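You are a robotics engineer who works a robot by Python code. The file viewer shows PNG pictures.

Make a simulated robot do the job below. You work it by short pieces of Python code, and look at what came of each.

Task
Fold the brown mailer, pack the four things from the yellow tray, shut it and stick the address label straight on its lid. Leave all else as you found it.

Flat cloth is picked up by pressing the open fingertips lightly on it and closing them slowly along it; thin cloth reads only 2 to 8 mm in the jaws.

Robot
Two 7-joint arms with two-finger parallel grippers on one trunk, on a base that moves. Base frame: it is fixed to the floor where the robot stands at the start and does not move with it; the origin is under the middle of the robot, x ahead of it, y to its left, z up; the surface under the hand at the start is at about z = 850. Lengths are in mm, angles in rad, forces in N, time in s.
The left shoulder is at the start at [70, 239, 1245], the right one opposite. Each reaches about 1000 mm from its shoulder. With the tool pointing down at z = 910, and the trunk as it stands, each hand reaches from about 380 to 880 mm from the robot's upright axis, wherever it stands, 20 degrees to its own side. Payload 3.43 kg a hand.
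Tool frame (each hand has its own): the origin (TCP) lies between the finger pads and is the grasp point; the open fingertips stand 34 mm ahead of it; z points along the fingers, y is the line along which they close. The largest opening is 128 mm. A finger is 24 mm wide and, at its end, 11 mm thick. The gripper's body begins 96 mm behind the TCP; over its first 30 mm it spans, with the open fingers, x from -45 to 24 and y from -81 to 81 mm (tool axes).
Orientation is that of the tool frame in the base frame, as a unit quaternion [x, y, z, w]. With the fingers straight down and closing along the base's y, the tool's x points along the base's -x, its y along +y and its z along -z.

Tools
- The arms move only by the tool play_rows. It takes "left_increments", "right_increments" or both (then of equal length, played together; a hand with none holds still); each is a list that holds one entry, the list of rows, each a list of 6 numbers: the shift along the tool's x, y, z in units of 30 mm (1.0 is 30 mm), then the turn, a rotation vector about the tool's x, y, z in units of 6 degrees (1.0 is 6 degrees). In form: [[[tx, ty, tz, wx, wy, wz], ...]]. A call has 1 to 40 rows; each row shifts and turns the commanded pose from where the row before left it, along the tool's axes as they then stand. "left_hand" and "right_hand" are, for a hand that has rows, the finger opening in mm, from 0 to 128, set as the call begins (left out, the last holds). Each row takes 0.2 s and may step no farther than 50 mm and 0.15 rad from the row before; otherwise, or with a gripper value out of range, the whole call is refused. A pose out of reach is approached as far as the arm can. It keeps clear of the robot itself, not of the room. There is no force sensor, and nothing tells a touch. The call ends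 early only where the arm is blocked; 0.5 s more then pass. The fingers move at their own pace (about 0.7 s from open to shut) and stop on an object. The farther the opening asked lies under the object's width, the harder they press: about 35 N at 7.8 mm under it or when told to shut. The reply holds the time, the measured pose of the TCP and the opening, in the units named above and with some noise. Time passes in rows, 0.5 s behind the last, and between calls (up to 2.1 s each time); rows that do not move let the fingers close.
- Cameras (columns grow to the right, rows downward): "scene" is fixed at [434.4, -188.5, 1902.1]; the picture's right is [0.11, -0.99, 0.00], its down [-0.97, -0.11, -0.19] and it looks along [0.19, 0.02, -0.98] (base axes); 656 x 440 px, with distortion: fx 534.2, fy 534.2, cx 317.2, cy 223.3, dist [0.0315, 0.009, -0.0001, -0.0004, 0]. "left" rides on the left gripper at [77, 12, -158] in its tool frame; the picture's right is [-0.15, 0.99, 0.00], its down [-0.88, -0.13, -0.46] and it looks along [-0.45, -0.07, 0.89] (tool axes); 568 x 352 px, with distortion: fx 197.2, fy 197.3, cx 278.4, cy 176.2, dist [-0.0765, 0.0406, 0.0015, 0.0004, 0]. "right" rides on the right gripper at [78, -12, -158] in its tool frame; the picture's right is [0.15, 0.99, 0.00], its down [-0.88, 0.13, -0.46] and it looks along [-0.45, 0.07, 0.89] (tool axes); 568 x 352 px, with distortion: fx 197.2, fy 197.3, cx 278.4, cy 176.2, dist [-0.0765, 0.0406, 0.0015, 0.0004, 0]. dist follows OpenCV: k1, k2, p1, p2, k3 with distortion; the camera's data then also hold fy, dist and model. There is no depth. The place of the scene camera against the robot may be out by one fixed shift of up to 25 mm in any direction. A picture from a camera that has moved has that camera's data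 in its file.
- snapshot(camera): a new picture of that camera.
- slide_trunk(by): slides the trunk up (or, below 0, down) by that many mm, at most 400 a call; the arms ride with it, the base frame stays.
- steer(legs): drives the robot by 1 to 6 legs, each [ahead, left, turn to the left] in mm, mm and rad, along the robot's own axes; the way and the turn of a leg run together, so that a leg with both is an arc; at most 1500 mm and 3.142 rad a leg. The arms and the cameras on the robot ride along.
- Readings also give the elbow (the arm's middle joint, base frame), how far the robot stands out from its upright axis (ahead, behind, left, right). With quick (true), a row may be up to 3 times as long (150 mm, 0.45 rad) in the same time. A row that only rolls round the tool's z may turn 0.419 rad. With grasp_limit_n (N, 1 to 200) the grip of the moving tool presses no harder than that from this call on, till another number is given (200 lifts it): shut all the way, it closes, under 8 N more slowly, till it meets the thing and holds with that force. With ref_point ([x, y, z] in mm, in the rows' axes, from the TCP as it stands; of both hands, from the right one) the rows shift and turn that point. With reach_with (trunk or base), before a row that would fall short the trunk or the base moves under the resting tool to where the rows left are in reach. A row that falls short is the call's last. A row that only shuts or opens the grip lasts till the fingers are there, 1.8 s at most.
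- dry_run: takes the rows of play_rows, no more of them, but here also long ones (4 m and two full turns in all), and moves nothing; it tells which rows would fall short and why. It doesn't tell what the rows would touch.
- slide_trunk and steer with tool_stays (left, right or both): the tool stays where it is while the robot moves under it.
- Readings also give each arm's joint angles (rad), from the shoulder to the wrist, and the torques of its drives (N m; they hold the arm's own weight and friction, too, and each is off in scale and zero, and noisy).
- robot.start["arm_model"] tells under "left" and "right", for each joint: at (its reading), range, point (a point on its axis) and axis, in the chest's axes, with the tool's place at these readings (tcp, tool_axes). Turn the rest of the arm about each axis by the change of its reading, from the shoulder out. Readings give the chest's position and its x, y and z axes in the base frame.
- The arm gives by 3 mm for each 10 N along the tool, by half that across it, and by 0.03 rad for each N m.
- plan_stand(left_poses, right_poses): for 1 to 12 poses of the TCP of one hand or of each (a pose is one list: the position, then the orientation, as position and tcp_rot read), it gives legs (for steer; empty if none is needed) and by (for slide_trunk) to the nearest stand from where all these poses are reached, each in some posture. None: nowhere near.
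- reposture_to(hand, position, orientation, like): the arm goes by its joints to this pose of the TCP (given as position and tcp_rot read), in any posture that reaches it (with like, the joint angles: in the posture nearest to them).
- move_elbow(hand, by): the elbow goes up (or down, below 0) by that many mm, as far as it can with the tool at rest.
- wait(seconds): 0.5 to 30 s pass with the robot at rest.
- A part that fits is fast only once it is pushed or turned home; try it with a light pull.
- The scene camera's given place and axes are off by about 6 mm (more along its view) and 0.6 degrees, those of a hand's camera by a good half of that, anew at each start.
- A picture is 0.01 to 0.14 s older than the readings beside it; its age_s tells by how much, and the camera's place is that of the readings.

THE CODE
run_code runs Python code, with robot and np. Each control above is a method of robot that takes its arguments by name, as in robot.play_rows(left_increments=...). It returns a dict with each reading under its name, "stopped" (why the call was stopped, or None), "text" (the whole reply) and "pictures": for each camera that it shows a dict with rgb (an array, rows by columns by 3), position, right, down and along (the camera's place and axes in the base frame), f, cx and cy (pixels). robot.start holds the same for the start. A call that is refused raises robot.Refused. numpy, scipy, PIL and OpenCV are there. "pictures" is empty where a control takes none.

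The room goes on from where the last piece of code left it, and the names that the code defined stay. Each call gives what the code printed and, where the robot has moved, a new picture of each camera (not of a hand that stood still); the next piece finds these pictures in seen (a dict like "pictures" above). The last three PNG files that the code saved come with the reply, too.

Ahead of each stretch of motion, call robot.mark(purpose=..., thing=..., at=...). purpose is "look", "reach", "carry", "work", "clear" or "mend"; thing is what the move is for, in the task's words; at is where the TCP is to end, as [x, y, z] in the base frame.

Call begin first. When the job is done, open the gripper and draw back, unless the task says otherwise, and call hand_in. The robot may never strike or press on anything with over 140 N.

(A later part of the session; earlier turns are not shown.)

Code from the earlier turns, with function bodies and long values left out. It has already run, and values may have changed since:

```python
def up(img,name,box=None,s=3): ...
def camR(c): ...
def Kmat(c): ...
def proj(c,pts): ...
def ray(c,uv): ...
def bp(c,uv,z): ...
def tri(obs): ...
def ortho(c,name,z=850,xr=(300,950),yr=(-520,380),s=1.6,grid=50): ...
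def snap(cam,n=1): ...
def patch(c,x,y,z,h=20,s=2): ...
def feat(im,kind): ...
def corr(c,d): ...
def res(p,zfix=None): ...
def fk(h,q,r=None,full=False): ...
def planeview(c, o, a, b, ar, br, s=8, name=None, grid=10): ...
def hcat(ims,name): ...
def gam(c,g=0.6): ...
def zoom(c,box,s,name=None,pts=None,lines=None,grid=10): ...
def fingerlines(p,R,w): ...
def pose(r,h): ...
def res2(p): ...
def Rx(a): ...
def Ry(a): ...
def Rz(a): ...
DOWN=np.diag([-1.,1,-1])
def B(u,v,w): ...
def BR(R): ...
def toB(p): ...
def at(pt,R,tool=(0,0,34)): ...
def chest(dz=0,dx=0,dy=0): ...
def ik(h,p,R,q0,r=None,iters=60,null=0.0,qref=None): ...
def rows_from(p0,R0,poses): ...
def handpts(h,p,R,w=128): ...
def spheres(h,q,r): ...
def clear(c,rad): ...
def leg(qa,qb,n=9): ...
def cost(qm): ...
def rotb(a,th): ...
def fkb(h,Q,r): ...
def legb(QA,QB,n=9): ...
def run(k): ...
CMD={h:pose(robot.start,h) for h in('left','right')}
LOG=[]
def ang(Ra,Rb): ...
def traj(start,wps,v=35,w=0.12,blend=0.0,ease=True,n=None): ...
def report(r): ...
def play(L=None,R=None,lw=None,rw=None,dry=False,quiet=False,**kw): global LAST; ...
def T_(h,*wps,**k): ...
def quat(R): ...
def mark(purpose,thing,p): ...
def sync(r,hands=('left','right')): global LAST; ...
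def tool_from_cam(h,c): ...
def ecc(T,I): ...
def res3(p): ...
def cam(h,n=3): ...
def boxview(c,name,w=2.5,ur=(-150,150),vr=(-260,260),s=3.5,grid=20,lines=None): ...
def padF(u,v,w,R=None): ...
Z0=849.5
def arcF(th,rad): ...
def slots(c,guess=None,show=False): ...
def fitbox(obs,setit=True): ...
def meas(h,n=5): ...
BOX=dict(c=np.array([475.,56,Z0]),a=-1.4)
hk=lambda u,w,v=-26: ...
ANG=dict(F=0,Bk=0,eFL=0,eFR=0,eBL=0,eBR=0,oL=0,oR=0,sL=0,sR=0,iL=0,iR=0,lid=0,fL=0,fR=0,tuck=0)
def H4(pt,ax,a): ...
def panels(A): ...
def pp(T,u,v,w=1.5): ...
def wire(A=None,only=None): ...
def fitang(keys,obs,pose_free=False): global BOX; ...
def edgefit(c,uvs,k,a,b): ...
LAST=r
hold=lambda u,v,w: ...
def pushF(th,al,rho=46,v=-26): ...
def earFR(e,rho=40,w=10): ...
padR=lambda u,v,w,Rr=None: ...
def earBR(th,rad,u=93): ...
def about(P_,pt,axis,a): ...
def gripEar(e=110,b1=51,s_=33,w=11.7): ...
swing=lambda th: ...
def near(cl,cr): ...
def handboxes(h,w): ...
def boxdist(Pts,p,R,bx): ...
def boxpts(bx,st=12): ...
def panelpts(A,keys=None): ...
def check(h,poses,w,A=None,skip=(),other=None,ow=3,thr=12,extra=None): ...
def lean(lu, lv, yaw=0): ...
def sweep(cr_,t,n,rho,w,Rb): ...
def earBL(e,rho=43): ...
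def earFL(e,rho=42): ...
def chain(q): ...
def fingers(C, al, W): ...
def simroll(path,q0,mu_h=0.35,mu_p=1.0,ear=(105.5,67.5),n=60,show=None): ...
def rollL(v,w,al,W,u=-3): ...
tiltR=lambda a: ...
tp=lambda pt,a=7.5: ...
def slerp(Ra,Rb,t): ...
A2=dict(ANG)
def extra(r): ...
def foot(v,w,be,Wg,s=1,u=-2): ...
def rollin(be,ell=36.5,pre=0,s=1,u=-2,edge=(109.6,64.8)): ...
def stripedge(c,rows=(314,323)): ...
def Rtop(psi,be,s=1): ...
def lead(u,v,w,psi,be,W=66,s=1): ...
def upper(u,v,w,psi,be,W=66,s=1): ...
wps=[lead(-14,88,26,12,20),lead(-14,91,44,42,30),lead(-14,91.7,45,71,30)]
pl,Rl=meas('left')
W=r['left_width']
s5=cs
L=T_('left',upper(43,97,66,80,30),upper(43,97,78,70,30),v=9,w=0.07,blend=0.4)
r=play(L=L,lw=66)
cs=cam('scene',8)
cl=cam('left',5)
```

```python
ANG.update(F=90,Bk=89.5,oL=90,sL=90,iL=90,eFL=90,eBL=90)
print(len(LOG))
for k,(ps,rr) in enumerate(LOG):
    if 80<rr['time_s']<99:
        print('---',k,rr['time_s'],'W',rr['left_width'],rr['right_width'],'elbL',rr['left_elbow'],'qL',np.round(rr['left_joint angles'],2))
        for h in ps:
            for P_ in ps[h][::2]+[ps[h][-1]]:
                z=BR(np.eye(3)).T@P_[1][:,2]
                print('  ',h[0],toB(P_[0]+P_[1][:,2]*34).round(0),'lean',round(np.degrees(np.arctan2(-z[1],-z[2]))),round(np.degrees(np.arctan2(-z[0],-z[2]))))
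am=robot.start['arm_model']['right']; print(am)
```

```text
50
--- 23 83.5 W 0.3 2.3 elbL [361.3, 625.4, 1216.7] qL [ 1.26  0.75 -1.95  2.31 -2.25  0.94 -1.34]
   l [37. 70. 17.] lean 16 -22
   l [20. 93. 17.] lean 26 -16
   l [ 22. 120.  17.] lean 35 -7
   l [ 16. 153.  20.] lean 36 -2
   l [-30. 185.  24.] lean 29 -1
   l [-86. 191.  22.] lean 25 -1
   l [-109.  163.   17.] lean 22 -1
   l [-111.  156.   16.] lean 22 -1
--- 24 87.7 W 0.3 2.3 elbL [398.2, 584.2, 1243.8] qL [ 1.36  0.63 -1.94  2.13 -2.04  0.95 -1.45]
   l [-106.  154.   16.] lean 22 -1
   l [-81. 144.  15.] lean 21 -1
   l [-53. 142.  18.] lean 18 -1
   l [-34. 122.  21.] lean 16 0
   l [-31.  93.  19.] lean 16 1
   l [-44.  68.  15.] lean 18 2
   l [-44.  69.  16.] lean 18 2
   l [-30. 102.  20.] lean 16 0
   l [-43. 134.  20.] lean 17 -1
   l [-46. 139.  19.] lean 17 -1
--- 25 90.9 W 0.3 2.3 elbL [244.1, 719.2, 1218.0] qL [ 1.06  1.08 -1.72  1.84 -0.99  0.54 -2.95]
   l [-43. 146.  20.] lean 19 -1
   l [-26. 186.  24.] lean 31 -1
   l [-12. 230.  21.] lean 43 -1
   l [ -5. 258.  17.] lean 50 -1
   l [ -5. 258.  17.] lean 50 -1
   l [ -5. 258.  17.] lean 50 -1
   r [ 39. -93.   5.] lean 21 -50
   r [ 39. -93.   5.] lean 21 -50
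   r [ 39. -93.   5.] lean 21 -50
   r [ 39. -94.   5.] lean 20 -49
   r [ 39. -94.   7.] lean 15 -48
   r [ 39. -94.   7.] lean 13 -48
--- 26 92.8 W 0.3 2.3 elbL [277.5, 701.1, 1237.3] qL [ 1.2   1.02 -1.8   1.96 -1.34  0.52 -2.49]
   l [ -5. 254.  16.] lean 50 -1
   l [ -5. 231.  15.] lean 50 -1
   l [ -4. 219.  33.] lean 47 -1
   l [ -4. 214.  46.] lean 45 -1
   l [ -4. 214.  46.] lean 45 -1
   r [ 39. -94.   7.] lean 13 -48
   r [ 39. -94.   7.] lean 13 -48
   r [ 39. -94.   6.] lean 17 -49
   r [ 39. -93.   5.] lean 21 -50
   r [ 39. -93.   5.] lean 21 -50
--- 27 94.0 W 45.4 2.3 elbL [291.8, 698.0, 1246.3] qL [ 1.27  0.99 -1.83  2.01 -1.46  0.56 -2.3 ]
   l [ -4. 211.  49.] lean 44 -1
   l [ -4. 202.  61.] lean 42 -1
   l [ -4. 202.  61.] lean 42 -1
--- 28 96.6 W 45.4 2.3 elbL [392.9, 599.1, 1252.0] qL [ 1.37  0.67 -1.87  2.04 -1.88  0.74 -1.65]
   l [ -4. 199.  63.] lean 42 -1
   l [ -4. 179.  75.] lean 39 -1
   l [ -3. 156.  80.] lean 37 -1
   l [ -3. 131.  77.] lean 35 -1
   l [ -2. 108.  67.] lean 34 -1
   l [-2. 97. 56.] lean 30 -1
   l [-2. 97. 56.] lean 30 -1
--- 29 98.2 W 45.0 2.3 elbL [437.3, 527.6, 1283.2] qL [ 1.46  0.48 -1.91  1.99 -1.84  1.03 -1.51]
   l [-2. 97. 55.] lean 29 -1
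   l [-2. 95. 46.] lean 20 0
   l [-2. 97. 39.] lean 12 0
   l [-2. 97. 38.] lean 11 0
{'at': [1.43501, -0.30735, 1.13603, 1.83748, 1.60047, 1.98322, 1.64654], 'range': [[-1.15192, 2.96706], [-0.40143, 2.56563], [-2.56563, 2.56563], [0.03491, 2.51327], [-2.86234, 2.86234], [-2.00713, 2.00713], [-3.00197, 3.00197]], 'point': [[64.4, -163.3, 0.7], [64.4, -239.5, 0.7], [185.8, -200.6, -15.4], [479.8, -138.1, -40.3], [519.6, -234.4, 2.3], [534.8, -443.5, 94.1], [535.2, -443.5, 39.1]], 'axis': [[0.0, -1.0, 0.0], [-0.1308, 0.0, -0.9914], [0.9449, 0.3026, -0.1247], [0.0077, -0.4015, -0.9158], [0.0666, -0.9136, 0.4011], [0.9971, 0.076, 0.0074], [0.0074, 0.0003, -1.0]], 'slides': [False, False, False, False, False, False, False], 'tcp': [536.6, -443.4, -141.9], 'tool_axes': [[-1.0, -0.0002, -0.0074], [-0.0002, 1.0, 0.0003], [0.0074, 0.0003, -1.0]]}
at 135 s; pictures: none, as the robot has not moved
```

```python
def qpath(h,poses,step=3,r=None):
    r=r or LAST; q=r[h+'_joint angles']
    for i,P_ in enumerate(poses):
        q,e,el=ik(h,P_[0],P_[1],q,r)
        if i%step==0 or i==len(poses)-1: print(i,np.round(q,2),round(e,1),el.round(0))
RD=BR(DOWN)
PH=at(B(-8,105.8,28),RD)
L1=T_('left',lead(-16,80,42,42,27),lead(-18,75,32,15,10),PH,v=20,w=0.13,blend=0.8)
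check('left',L1,66,ow=62,thr=10,other=(CMD['right'][0]+np.array([0,-40,20]),CMD['right'][1]))
B0=dict(BOX); B1={'c':np.array([515,125,Z0]),'a':0.0}
BOX.update(B1)
def tipR(v,w,al,u=-3): return at(B(u,-v,w),BR(lean(0,-al)))
def rollR(v,w,al,W,u=-3): return at(B(u,-v,w),BR(lean(0,-al)),(0,W/2+0.5,34))
PRa=tipR(262,17,50); PRb=tipR(262,60,50)
fw=[tipR(230,15,50),tipR(214,46,45)]+[rollR(*x) for x in [(188,75,42,45),(170,87,40,45),(147,94,38,45),(125,93,36,45),(105,88,35,45),(89,79,34,45),(78,68,30,45),(74,56,17,45),(75,42,9,45)]]+[lead(-14,84,42,20,10,s=-1),lead(-14,91,45,45,29,s=-1),lead(-14,91.7,45,71,30,s=-1)]
BOX.update(B0)
p,R_=CMD['right']
Pm=at(np.array([495,-150,Z0+95]),slerp(R_,PRa[1],0.7))
R1=traj(CMD['right'],[(p+np.array([0,-3,24]),R_,14),Pm],v=25,w=0.13,blend=0.8)
R2=traj(Pm,[PRb,PRa],v=25,w=0.13,blend=0.8)
print(len(L1),len(R1),len(R2))
qpath('right',R1+R2+traj(PRa,fw,v=20))
play(R=R1+R2,dry=True)
check('right',R1,30,thr=12)
```

```text
clear<10: {'tip+/oL': (3.1, 4), 'tip+/sL': (3.1, 4), 'tip+/iL': (6.9, 3), 'tip+/eBL': (8.1, 4)}
12 13 8
0 [ 1.65  0.67 -2.16  2.    1.43 -0.92 -0.3 ] 0.0 [ 397. -371. 1347.]
3 [ 1.67  0.75 -2.13  1.98  1.6  -0.92 -0.32] 0.0 [ 377. -397. 1354.]
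6 [ 1.63  0.87 -2.09  1.88  1.85 -0.91 -0.34] 0.0 [ 343. -434. 1338.]
9 [ 1.57  0.98 -2.05  1.78  2.09 -0.91 -0.32] 0.0 [ 308. -464. 1322.]
12 [ 1.52  1.05 -2.02  1.72  2.25 -0.91 -0.28] 0.0 [ 282. -482. 1312.]
15 [ 1.44  1.06 -2.    1.67  2.39 -0.83 -0.21] 0.0 [ 277. -483. 1293.]
18 [ 1.31  1.05 -1.96  1.6   2.55 -0.74 -0.19] 0.0 [ 274. -481. 1263.]
21 [ 1.25  1.01 -1.95  1.56  2.57 -0.71 -0.23] 0.0 [ 281. -472. 1247.]
24 [ 1.41  0.97 -2.08  1.7   2.44 -0.59  0.  ] 0.0 [ 305. -462. 1279.]
27 [ 1.65  0.86 -2.29  1.85  2.26 -0.46  0.35] 0.0 [ 345. -432. 1340.]
30 [ 1.75  0.65 -2.43  1.89  2.17 -0.31  0.59] 0.0 [ 397. -368. 1377.]
33 [ 1.84  0.36 -2.57  1.9   1.77 -0.31  1.22] 0.0 [ 444. -260. 1422.]
36 [ 1.87  0.17 -2.57  1.85  1.68 -0.55  1.35] 0.0 [ 460. -179. 1436.]
39 [ 1.88  0.03 -2.57  1.82  1.64 -0.75  1.24] 0.0 [ 462. -121. 1444.]
42 [ 1.89 -0.08 -2.57  1.89  1.4  -0.9   1.29] 0.0 [ 458.  -71. 1445.]
45 [ 1.88 -0.11 -2.57  1.99  1.14 -0.99  1.25] 0.0 [ 458.  -61. 1440.]
48 [ 1.86 -0.05 -2.57  2.06  0.92 -1.    1.15] 0.0 [ 462.  -84. 1436.]
21 rows: every row is in reach
clear<12: {'tip+/eFR': (-0.7, 0), 'tip-/eBR': (-1.4, 0), 'house/lid': (1.6, 0), 'house/tuck': (6.3, 0), 'house/fR': (3.1, 0)}
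at 135 s; pictures: scene
```

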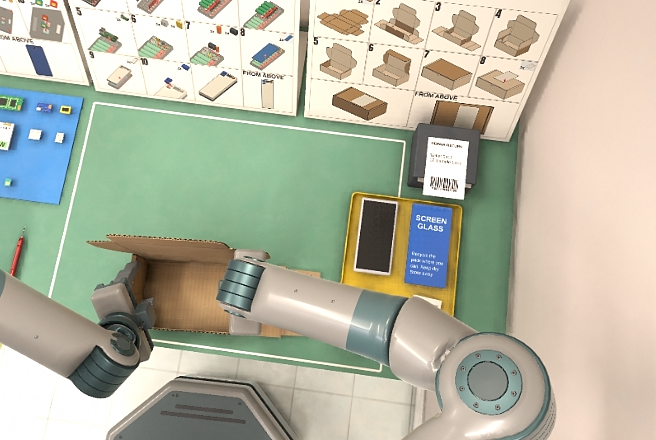

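```python
L1=T_('left',lead(-16,86,46,42,29),lead(-18,80,35,15,13),PH,v=20,w=0.13,blend=0.8)
check('left',L1,66,ow=62,thr=10,other=(CMD['right'][0]+np.array([0,-20,20]),CMD['right'][1]))
B1={'c':np.array([515,145,Z0]),'a':0.0}
BOX.update(B1)
PRa=tipR(262,17,50); PRb=tipR(264,62,50)
PH1=at(B(-8,105.8,28),BR(DOWN)); hinge=B(0,110,0)
def tipped(a,dz=0): P_=about(PH1,hinge,(-1,0,0),a); return (P_[0]+np.array([0,0,dz]),P_[1])
BOX.update(B0)
p,R_=CMD['right']
Pm=at(np.array([490,-95,Z0+100]),slerp(R_,PRa[1],0.62))
R1=traj(CMD['right'],[(p+np.array([-4,-3,24]),R_,14),Pm],v=25,w=0.13,blend=0.8)
Lm=about((PH[0]+np.array([6,16,5]),PH[1]),B(0,110,0),(-1,0,0),2)
L2=[PH]*3+traj(PH,[Lm,tipped(7,5),(*tipped(8,-1),5)],v=22,w=0.06,blend=0.7)
Pn=at(np.array([505,-115,Z0+92]),PRa[1])
R2=traj(Pm,[Pn],v=25,w=0.12,n=7); R2+=traj(Pn,[PRb,PRa],v=20,blend=0.7)
print(len(L1),len(R1),len(L2),len(R2))
def rel(Pl,Pr):  # right pose as seen from the unmoved box
    Q=PH[1]@Pl[1].T; return (PH[0]+Q@(Pr[0]-Pl[0]),Q@Pr[1])
A3=dict(ANG); A3.update(F=86,Bk=86)
n=max(len(L2),len(R2)); pad=lambda X,n:list(X)+[X[-1]]*(n-len(X))
check('right',R1[2:],62,A=A3,thr=20,other=PH)
check('right',[rel(a,b) for a,b in zip(pad(L2,n),pad(R2,n))],20,A=A3,thr=20,other=PH)
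play(L=pad(L1,len(R1))+L2,R=pad(R1,len(L1))+R2,dry=True)
qpath('right',R1+R2,4)
```

```text
clear<10: {}
13 12 11 13
clear<20: {'tip+/eFR': (15.8, 0), 'tip-/eBR': (14.2, 0)}
clear<20: {'tip-/table': (-51.8, 12), 'tip+/table': (-25.5, 12), 'fin-/table': (-36.2, 12), 'house/table': (-21.0, 12), 'tip+/iR': (12.3, 10), 'fin+/table': (-4.8, 12), 'lump/table': (16.3, 12)}
26 rows: every row is in reach
0 [ 1.65  0.67 -2.16  2.01  1.43 -0.92 -0.3 ] 0.0 [ 397. -371. 1347.]
4 [ 1.66  0.77 -2.12  1.96  1.67 -0.91 -0.29] 0.0 [ 372. -403. 1350.]
8 [ 1.59  0.9  -2.05  1.85  1.97 -0.88 -0.23] 0.0 [ 336. -441. 1329.]
12 [ 1.54  0.97 -2.02  1.8   2.14 -0.85 -0.16] 0.0 [ 311. -461. 1316.]
16 [ 1.43  1.06 -1.97  1.75  2.38 -0.75 -0.05] 0.0 [ 278. -483. 1293.]
20 [ 1.35  1.06 -1.95  1.69  2.48 -0.71 -0.06] 0.0 [ 272. -484. 1275.]
24 [ 1.23  1.   -1.92  1.58  2.53 -0.7  -0.18] 0.0 [ 283. -469. 1242.]
at 135 s; pictures: scene
```

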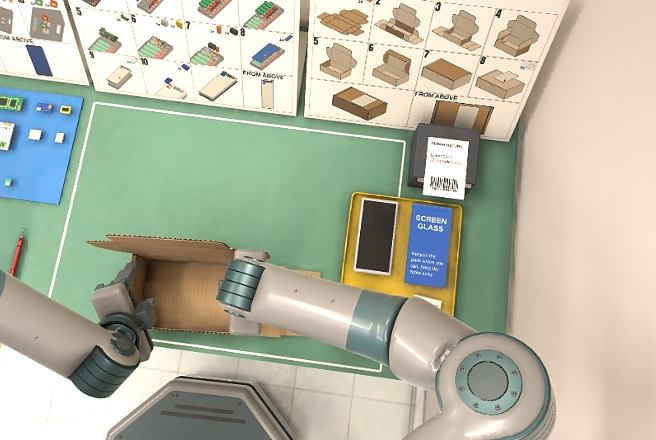

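```python
mark('reach','brown mailer: locked left wall',PH[0])
r=play(L=L1,R=R1,lw=66,rw=62); extra(r)
cs=cam('scene',5);cl=cam('left',5);cr=cam('right',5)
zoom(cs,(80,200,340,360),4,'a.png',grid=10,lines=wire(A3,only=('F','oL','sL','oR','iR','tuck')))
zoom(cl,(100,60,350,250),4,'b.png',grid=10,lines=wire(A3,only=('oL','sL','eFR','eBR')))
print(slots(cl),slots(cr))
```

```text
L tcp [465.7 157.2 912. ] tipB [ -9.9 107.   28.5] err [-1.8  0.9  0.5] [0.3 0.2 0.1] w 65.6 q [ 1.37  0.37 -1.85  1.92 -1.87  1.32 -1.48] elb [ 447.  482. 1244.] tq [36.2  0.9  9.6  2.   0.  -0.1 -0.2]
R tcp [ 494.7 -114.9  977.4] tipB [   2.4 -147.1  100.2] err [-0.5 -0.7  0.3] [-0.2 -0.3  0.1] w 61.9 q [ 1.57  0.98 -2.02  1.84  2.1  -0.85 -0.15] elb [ 310. -461. 1316.] tq [21.1  2.3  9.3  1.5  0.8  0.4  0. ]
t 138.5 chest [-17.9, 114.9, 1334.0] stopped None
[]
[((-35, -101.5), array([447.919, -49.962]), 0.95), ((35, -101.5), array([518.238, -48.034]), 0.92)] []
at 139 s; pictures: scene, right, left, a.png, b.png
```

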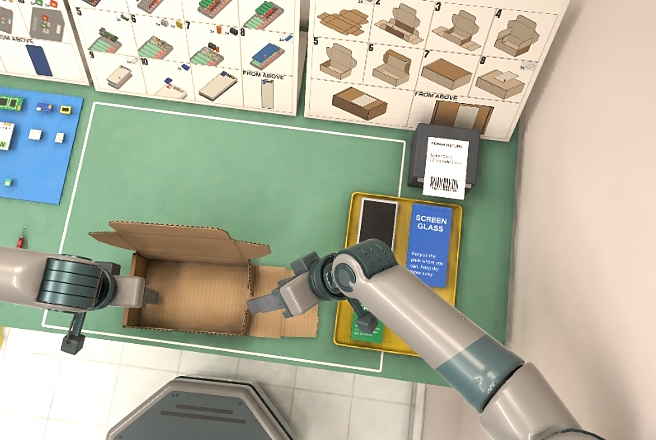

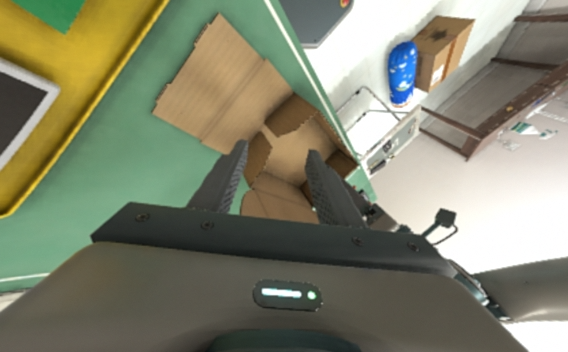

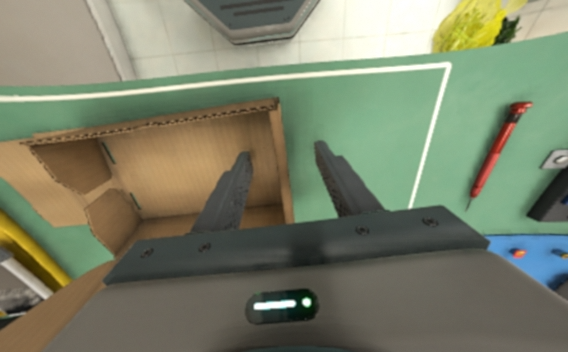

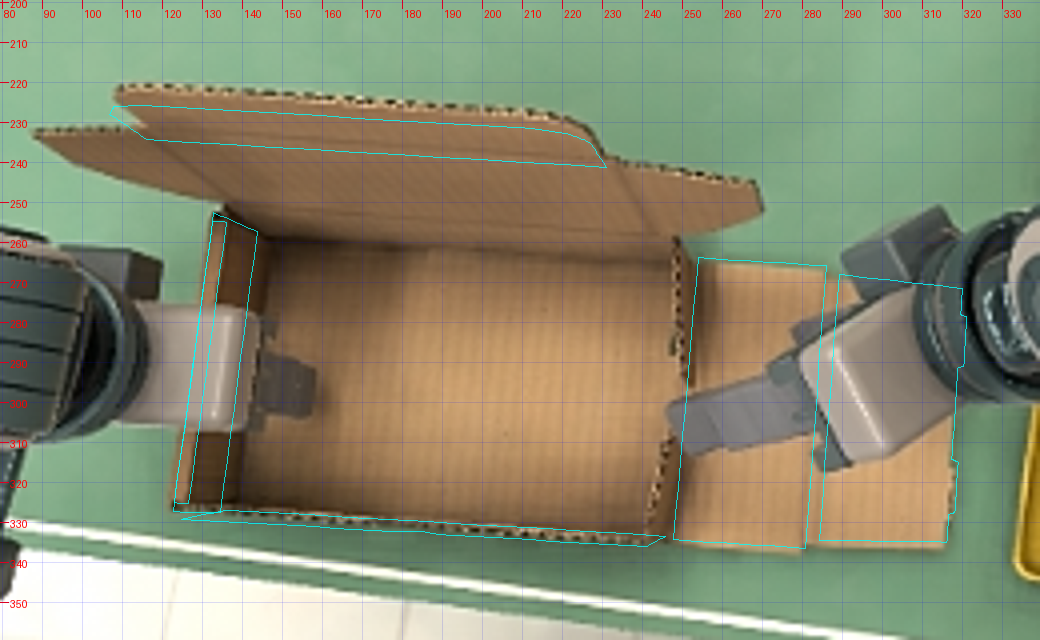

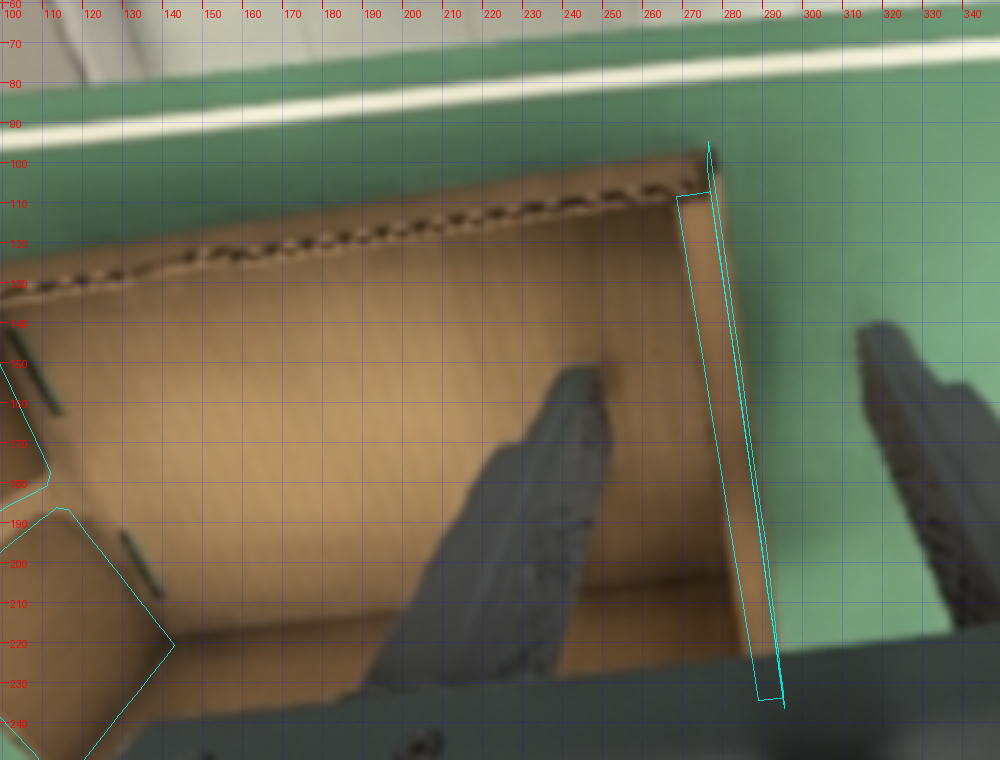

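```python
mark('carry','brown mailer',L2[-1][0])
r=play(L=L2,R=R2,lw=0,rw=0); extra(r)
BOX.update(B1); ANG.update(F=88,Bk=85,eFR=87,eBR=87)
cs=cam('scene',5);cl=cam('left',5);cr=cam('right',5)
def tipw(lines,a): return [[about((np.array(p),np.eye(3)),hinge,(-1,0,0),a)[0] for p in L_] for L_ in lines]
Wf=tipw(wire(ANG,only=('F','oL','oR','iR','eFR','eBR')),8)
zoom(cs,(40,170,340,340),3.5,'a.png',grid=10,lines=Wf)
zoom(cr,(120,20,450,240),3.3,'c.png',grid=10,lines=Wf)
zoom(cl,(0,60,350,260),3,'b.png',grid=10,lines=Wf)
```

```text
L tcp [505.6 259.2 911.8] tipB [ 34.4 202.1  28.6] err [-1.4 -0.3  1.3] [-0.   0.2 -0. ] w 8.6 q [ 1.37  0.67 -1.82  1.92 -1.83  1.14 -1.83] elb [ 394.  598. 1253.] tq [32.7  1.6  9.2  1.   0.   0.  -0.1]
R tcp [ 512.9 -144.3  889.1] tipB [  24.7 -170.6   17.8] err [ 0.9 -1.3  0.7] [ 0.1 -0.2 -0.2] w 0.0 q [ 1.21  1.03 -1.87  1.61  2.48 -0.7  -0.15] elb [ 273. -470. 1238.] tq [19.4  8.6  8.4  2.3  0.9  0.1  0. ]
t 142.1 chest [-19.7, 116.0, 1332.7] stopped None
[]
at 142 s; pictures: scene, right, left, a.png, c.png, b.png
```

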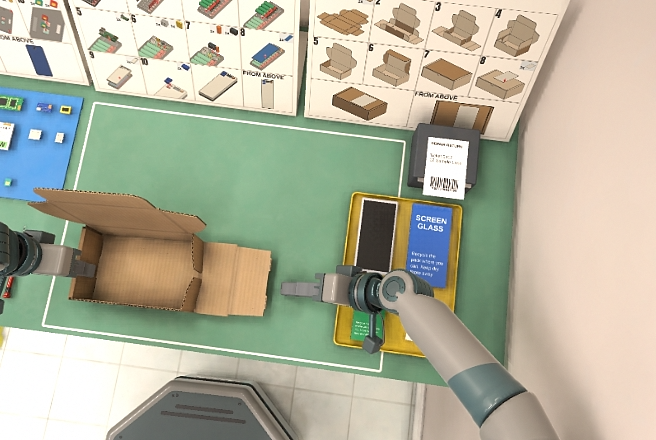

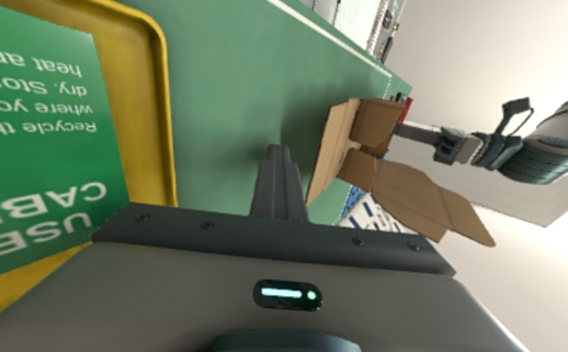

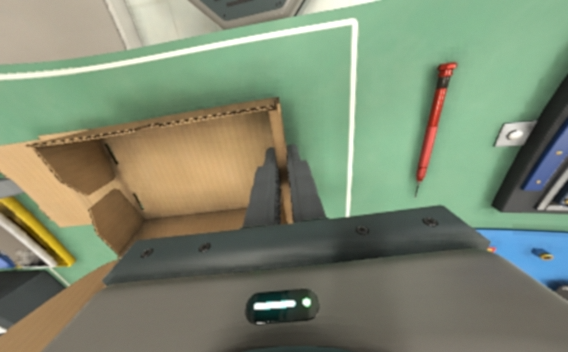

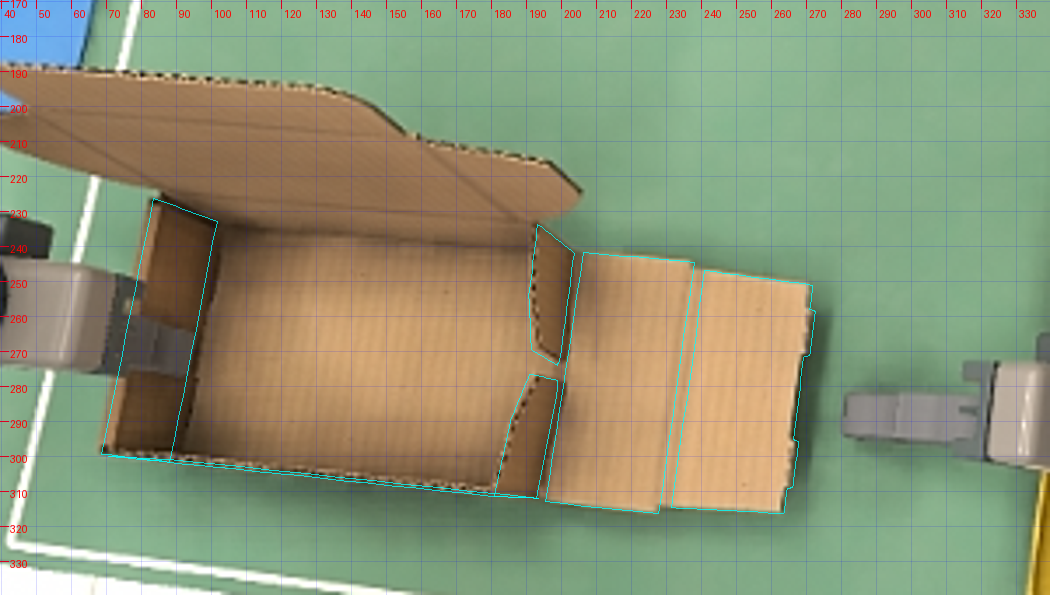

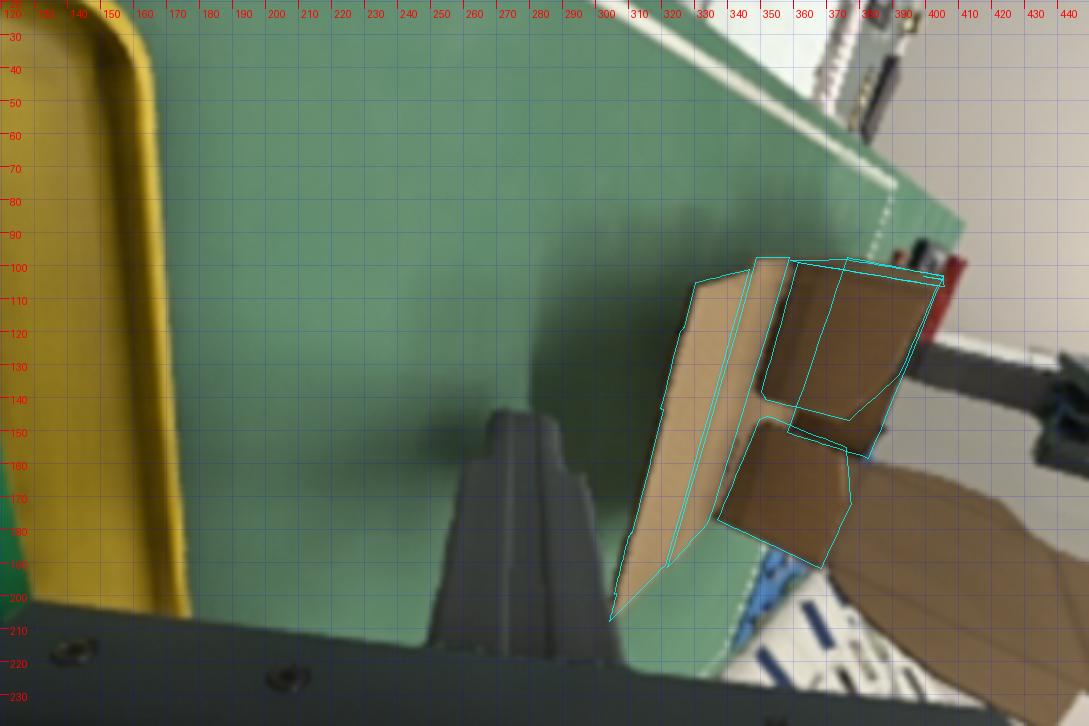

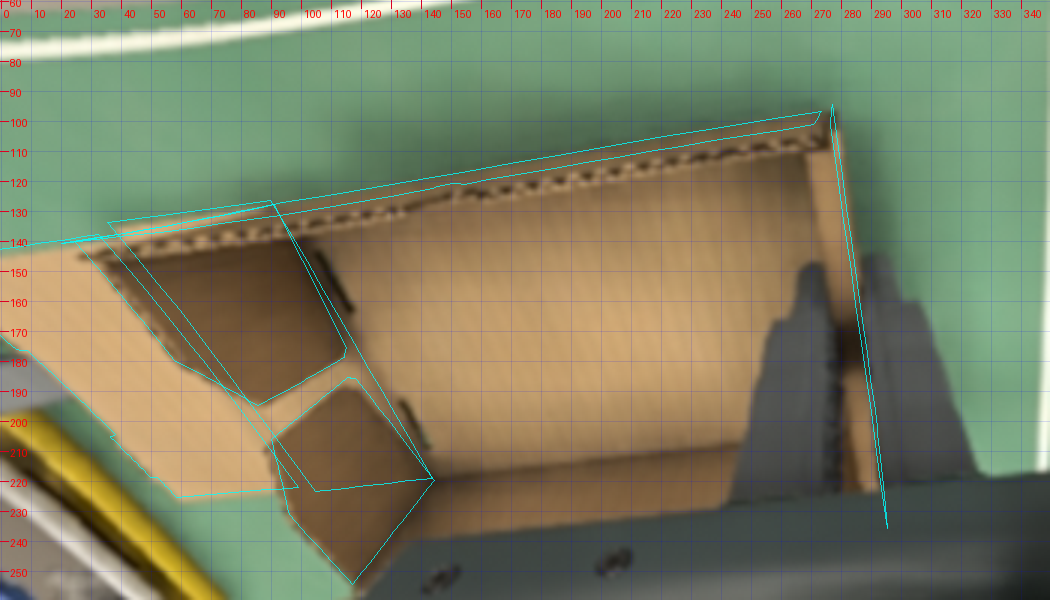

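```python
Ra=T_('right',tipR(231,15,50),tipR(214,46,45),v=17,blend=0.7)
La=[CMD['left']]*2+T_('left',tipped(0,-2.5),w=0.06,v=10)
Rb=traj(Ra[-1],[rollR(*x) for x in [(188,75,42,45),(170,87,40,45),(147,94,38,45),(125,93,36,45),(105,88,35,45),(89,79,34,45),(78,68,30,45)]],v=13,blend=0.7)
print(len(Ra),len(La),len(Rb))
rd=play(R=Ra+Rb+traj(Rb[-1],[rollR(74,56,17,45),rollR(75,42,9,45)],v=10),dry=True)
qpath('right',Ra+Rb,3)
check('right',Rb,45,skip=('oR','sR','iR'),other=La[-1],ow=9,thr=10)
if 'every row' in rd['text']:
    mark('work','brown mailer: right side wall',Rb[-1][0])
    r=play(L=La,R=Ra,lw=0,rw=0); extra(r)
    cs=cam('scene',3);cr=cam('right',3)
    A3=dict(ANG); A3.update(oR=20,sR=8,iR=8)
    zoom(cs,(60,170,340,340),3.5,'a.png',grid=10,lines=wire(A3,only=('F','oL','oR','iR')))
    zoom(cr,(120,20,450,240),3.3,'c.png',grid=10,lines=wire(A3,only=('F','oR','iR')))
```

```text
6 6 13
24 rows: every row is in reach
0 [ 1.21  1.01 -1.88  1.59  2.48 -0.7  -0.14] 0.0 [ 280. -469. 1234.]
3 [ 1.31  0.97 -1.96  1.69  2.39 -0.61  0.03] 0.0 [ 300. -459. 1252.]
6 [ 1.42  0.95 -2.05  1.76  2.29 -0.57  0.18] 0.0 [ 312. -455. 1278.]
9 [ 1.58  0.88 -2.18  1.85  2.17 -0.5   0.41] 0.0 [ 338. -437. 1316.]
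12 [ 1.67  0.77 -2.28  1.89  2.08 -0.43  0.61] 0.0 [ 370. -404. 1345.]
15 [ 1.72  0.64 -2.36  1.9   2.01 -0.34  0.77] 0.0 [ 402. -360. 1363.]
18 [ 1.78  0.47 -2.48  1.89  1.95 -0.25  0.95] 0.0 [ 432. -302. 1389.]
clear<10: {'tip-/eFR': (7.9, 12), 'tip-/eBR': (7.9, 12)}
L tcp [506.5 252.3 911.7] tipB [ -8.6 107.2  28.2] err [-0.5  1.5  2.7] [-0.2  0.2  0.1] w 8.6 q [ 1.39  0.57 -1.86  1.9  -1.85  1.26 -1.75] elb [ 418.  563. 1257.] tq [32.4  0.3  8.2  0.9 -0.6 -0.4 -0.1]
R tcp [509.8 -93.7 919.8] tipB [  -5.  -214.7   46.2] err [-2.2 -0.7  0.3] [-0.1 -0.3 -0.2] w 0.0 q [ 1.4   0.97 -2.04  1.77  2.3  -0.56  0.16] elb [ 306. -458. 1275.] tq [21.4  4.5  8.4  2.   0.9  0.3  0.1]
t 144.0 chest [-19.2, 116.9, 1335.7] stopped None
[]
at 144 s; pictures: scene, right, left, a.png, c.png
```

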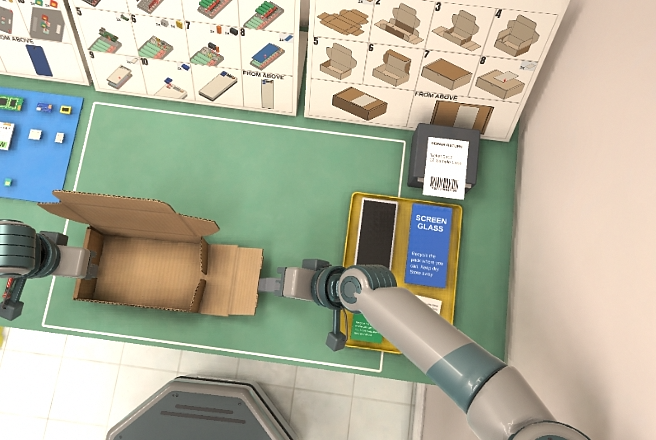

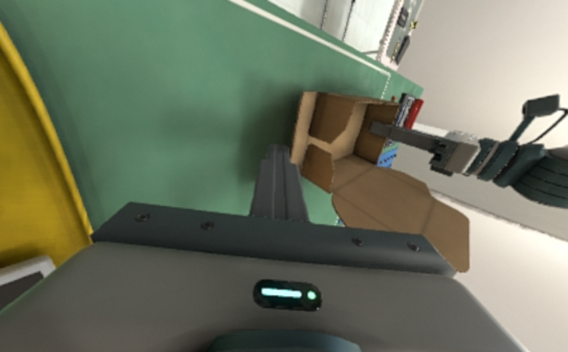

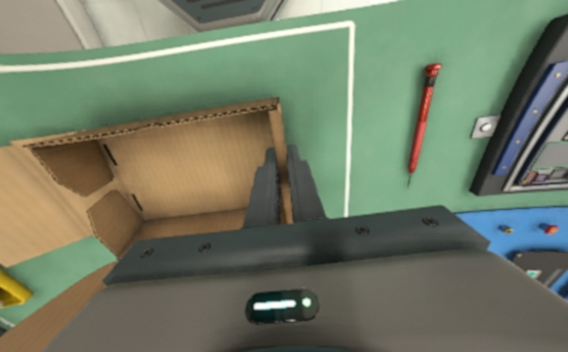

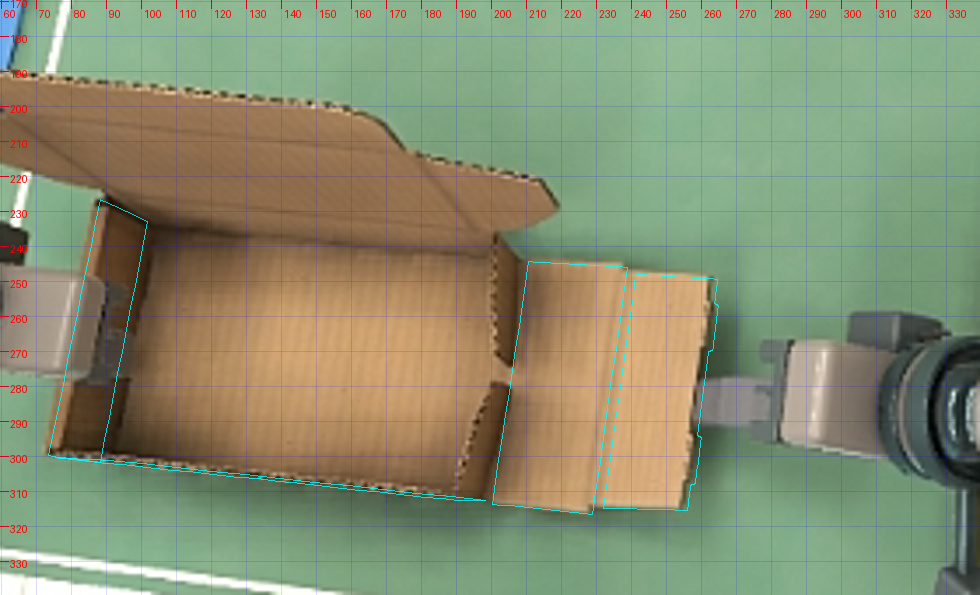

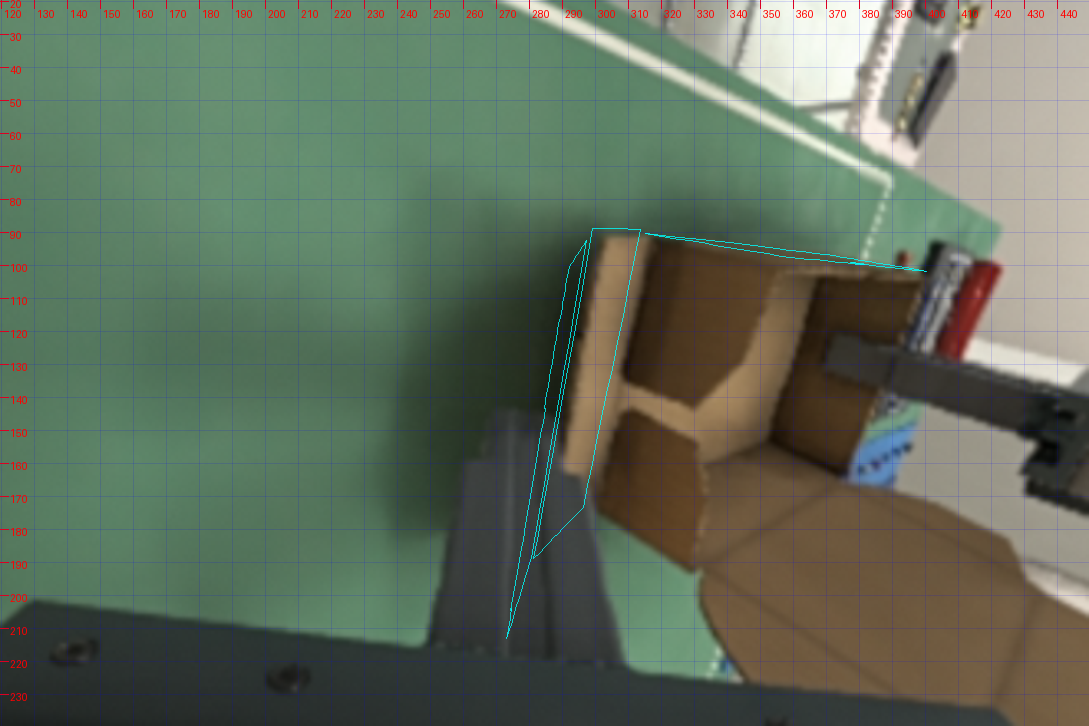

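```python
Rb=T_('right',*[rollR(*x) for x in [(188,75,42,45),(170,87,40,45),(147,94,38,45),(125,93,36,45),(105,88,35,45),(89,79,34,45),(78,68,30,45),(75,60,22,45)]],v=13,w=0.09,blend=0.7)
r=play(R=Rb,rw=45); extra(r)
cs=cam('scene',3);cr=cam('right',3);cl=cam('left',3)
A3=dict(ANG); A3.update(oR=90,sR=40,iR=70)
zoom(cs,(60,170,300,340),4,'a.png',grid=10,lines=wire(A3,only=('F','oL','oR','iR')))
zoom(cr,(170,40,420,240),4,'c.png',grid=10,lines=wire(A3,only=('F','oR','iR')))
zoom(cl,(0,80,250,260),4,'b.png',grid=10,lines=wire(A3,only=('iR',)))
```

```text
L tcp [506.6 252.1 911.7] tipB [ -8.5 107.1  28.2] err [-0.4  1.3  2.7] [-0.   0.2  0.1] w 8.6 q [ 1.39  0.57 -1.85  1.9  -1.85  1.27 -1.74] elb [ 417.  562. 1258.] tq [31.4  1.4  7.9  0.4 -0.2 -0.2 -0.2]
R tcp [512.8  33.7 934.3] tipB [ -1.9 -98.5  53.3] err [ 0.8 -2.2  1.9] [ 0.1 -0.4 -0.2] w 45.2 q [ 1.62  0.56 -2.16  1.92  1.5  -0.65  1.33] elb [ 421. -327. 1332.] tq [22.6  1.4  7.6  0.9  0.4  0.4  0. ]
t 147.3 chest [-18.8, 115.6, 1332.8] stopped None
[]
at 147 s; pictures: scene, right, a.png, c.png, b.png
```

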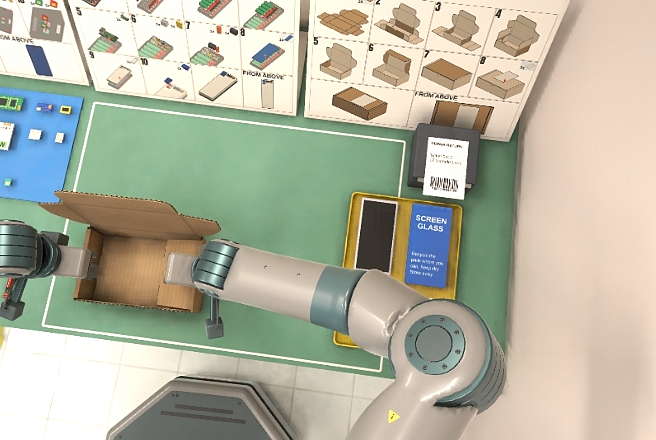

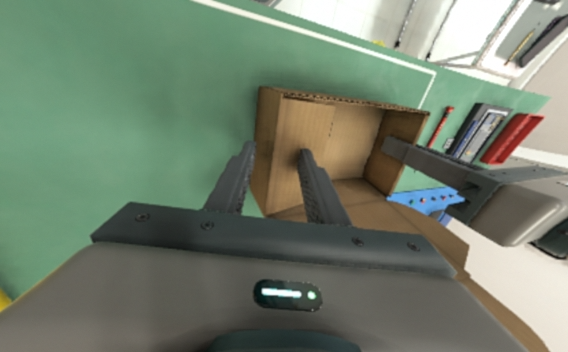

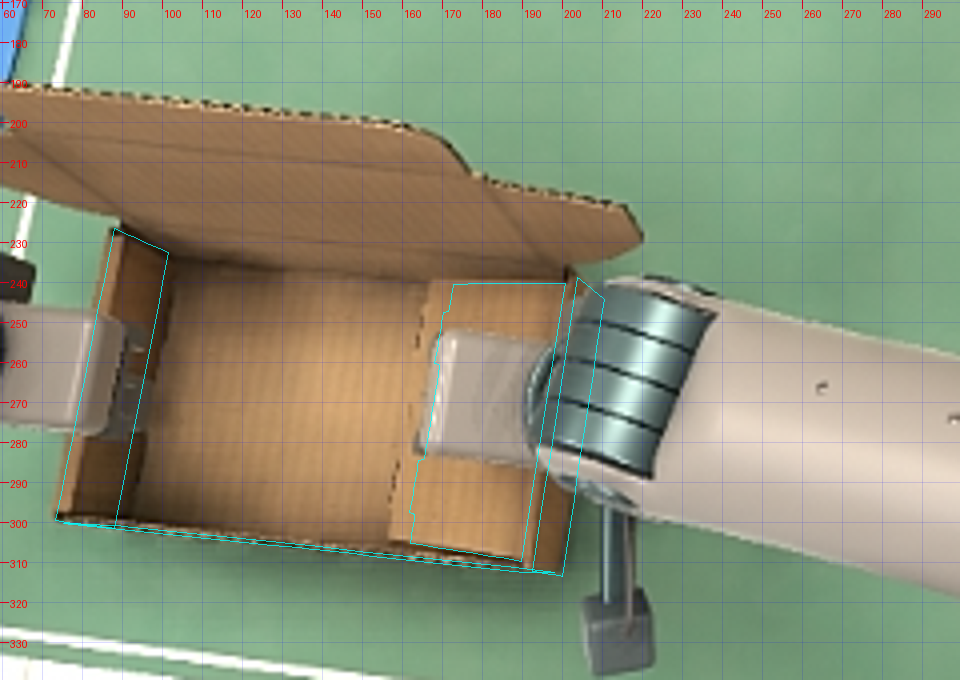

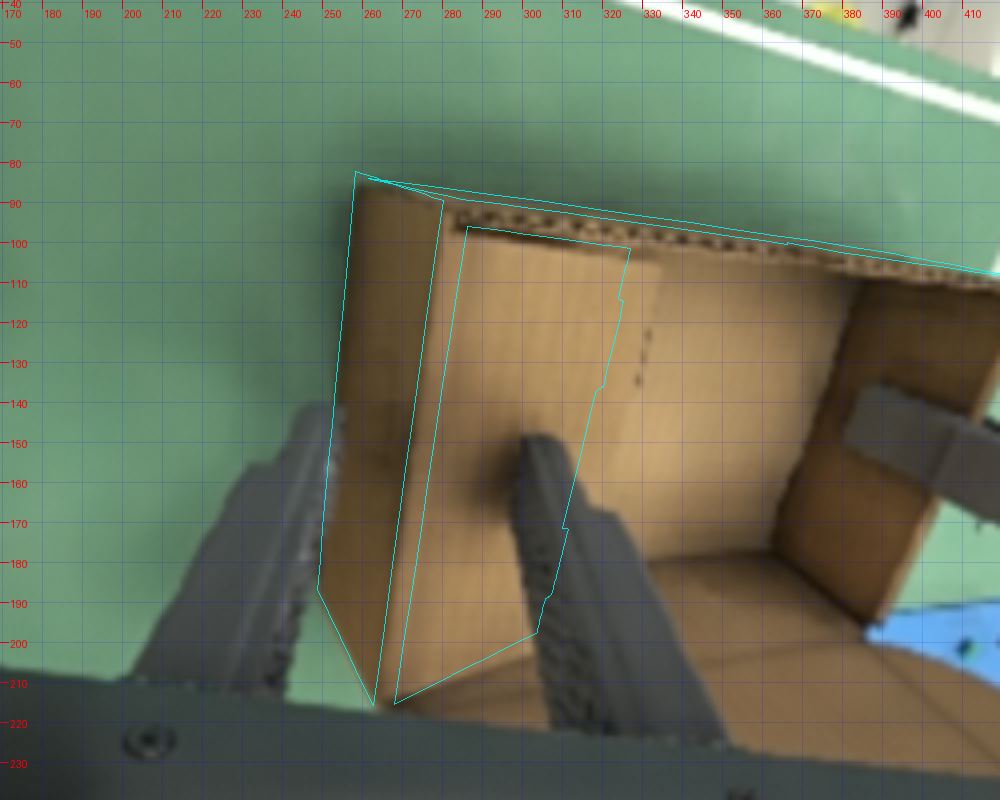

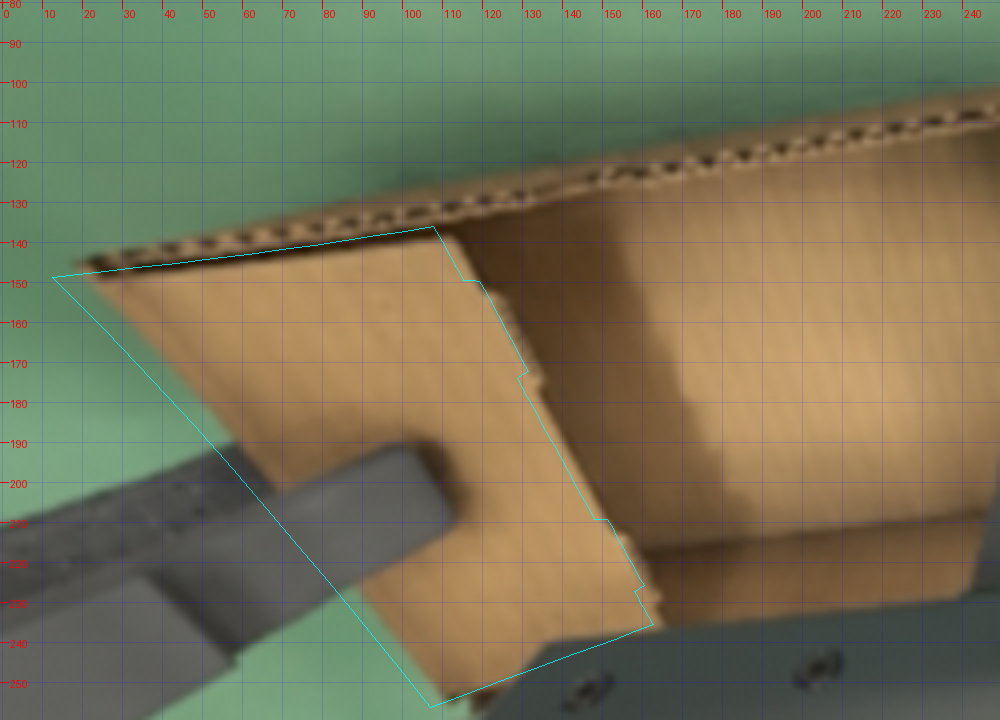

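```python
BOX['c']=BOX['c']+np.array([1,1.2,0])
r=play(R=T_('right',rollR(74,51,15,45),v=8,w=0.08),rw=45)
e=pose(r,'right')[0]-CMD['right'][0]
if e[2]<4.5:
    r=play(R=T_('right',rollR(76,40,6,45),v=8,w=0.08),rw=45)
cs=cam('scene',3);cr=cam('right',3);cl=cam('left',3)
A3=dict(ANG); A3.update(oR=88,sR=60,iR=72)
zoom(cr,(170,40,420,240),4,'c.png',grid=10,lines=wire(A3,only=('F','oR','iR')))
zoom(cl,(0,80,250,260),4,'b.png',grid=10,lines=wire(A3,only=('iR',)))
Rt=[lead(-15,78,39,6,-2,s=-1)]; Rt+=traj(Rt[0],[lead(-15,85,41,25,16,s=-1),lead(-14,90,45,47,29,s=-1),lead(-14,91.7,45,71,30,s=-1)],v=16,w=0.13,blend=0.8)
A3.update(oR=90,sR=35,iR=120)
check('right',Rt,66,A=A3,skip=('eFR','eBR'),ow=9,thr=14)
for P_ in Rt: print(toB(P_[0]+P_[1]@np.array([12,33,34])).round(0),toB(P_[0]+P_[1]@np.array([-12,-33,34])).round(0),round(np.linalg.norm(P_[0]-P_[1][:,2]*300-(CMD['left'][0]-CMD['left'][1][:,2]*300))))
play(R=Rt+traj(Rt[-1],[upper(43,100,64,72,30,s=-1),upper(43,100,52,83,30,s=-1)],v=8),dry=True)
qpath('right',Rt,3)
```

```text
L tcp [506.6 252.2 911.7] tipB [ -9.5 105.9  28.2] err [-0.4  1.4  2.7] [-0.1  0.2  0.1] w 8.6 q [ 1.39  0.57 -1.85  1.9  -1.85  1.27 -1.74] elb [ 417.  562. 1258.] tq [31.3  1.6  6.6  1.3  0.  -0.  -0.4]
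R tcp [513.7  42.6 928.9] tipB [ -2.1 -94.6  46.6] err [0.7 1.4 1.5] [ 0.3 -0.3 -0.2] w 45.2 q [ 1.64  0.48 -2.18  1.9   1.47 -0.74  1.42] elb [ 439. -296. 1344.] tq [24.5  2.   6.5  0.1  0.   0.2  0. ]
t 148.3 chest [-18.4, 117.3, 1333.0] stopped None
L tcp [506.6 252.3 911.7] tipB [ -9.5 106.   28.2] err [-0.4  1.5  2.7] [-0.2  0.1  0.1] w 8.6 q [ 1.39  0.57 -1.85  1.91 -1.85  1.27 -1.74] elb [ 417.  562. 1258.] tq [32.4  1.9  7.6  0.4  0.1  0.1 -0.5]
R tcp [512.5  45.7 921.8] tipB [ -3.2 -96.7  38.5] err [-0.5  1.9  0.9] [ 0.4 -0.5 -0. ] w 45.7 q [ 1.66  0.37 -2.2   1.87  1.46 -0.86  1.51] elb [ 455. -257. 1353.] tq [25.6  3.2  6.7 -0.   0.2 -0.2  0. ]
t 149.3 chest [-18.2, 117.8, 1333.0] stopped None
clear<14: {'tip+/iR': (0.3, 12), 'wrist2/HAND': (-3.1, 7), 'house/HAND': (27.6, 6), 'tip-/oR': (10.1, 8), 'tip-/sR': (5.8, 9), 'wrist/HAND': (19.5, 7), 'tip-/iR': (5.8, 9)}
[-15. -78.  39.] [  16. -141.   37.] 226
[-15. -78.  39.] [  17. -141.   39.] 217
[-16. -80.  39.] [  22. -139.   44.] 192
[-16. -82.  40.] [  27. -137.   50.] 165
[-15. -84.  41.] [  32. -134.   57.] 142
[-15. -86.  41.] [  36. -129.   62.] 126
[-15. -87.  42.] [  39. -124.   67.] 122
[-15. -89.  44.] [  42. -118.   72.] 126
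[-14. -90.  45.] [  45. -111.   76.] 137
[-14. -91.  45.] [  47. -104.   77.] 154
[-14. -91.  45.] [ 48. -97.  78.] 171
[-14. -92.  45.] [ 48. -90.  78.] 187
[-14. -92.  45.] [ 48. -88.  78.] 193
19 rows: every row is in reach
0 [ 1.67  0.34 -2.23  1.83  1.52 -0.91  1.36] 0.0 [ 459. -240. 1356.]
3 [ 1.72  0.2  -2.27  1.81  1.49 -1.03  1.29] 0.0 [ 469. -183. 1374.]
6 [ 1.76  0.05 -2.34  1.85  1.37 -1.14  1.23] 0.0 [ 472. -119. 1392.]
9 [ 1.8  -0.03 -2.42  1.95  1.16 -1.15  1.16] 0.0 [ 468.  -88. 1405.]
12 [ 1.82 -0.01 -2.46  2.04  0.96 -1.09  1.06] 0.0 [ 467.  -95. 1414.]
at 149 s; pictures: scene, right, c.png, b.png
```

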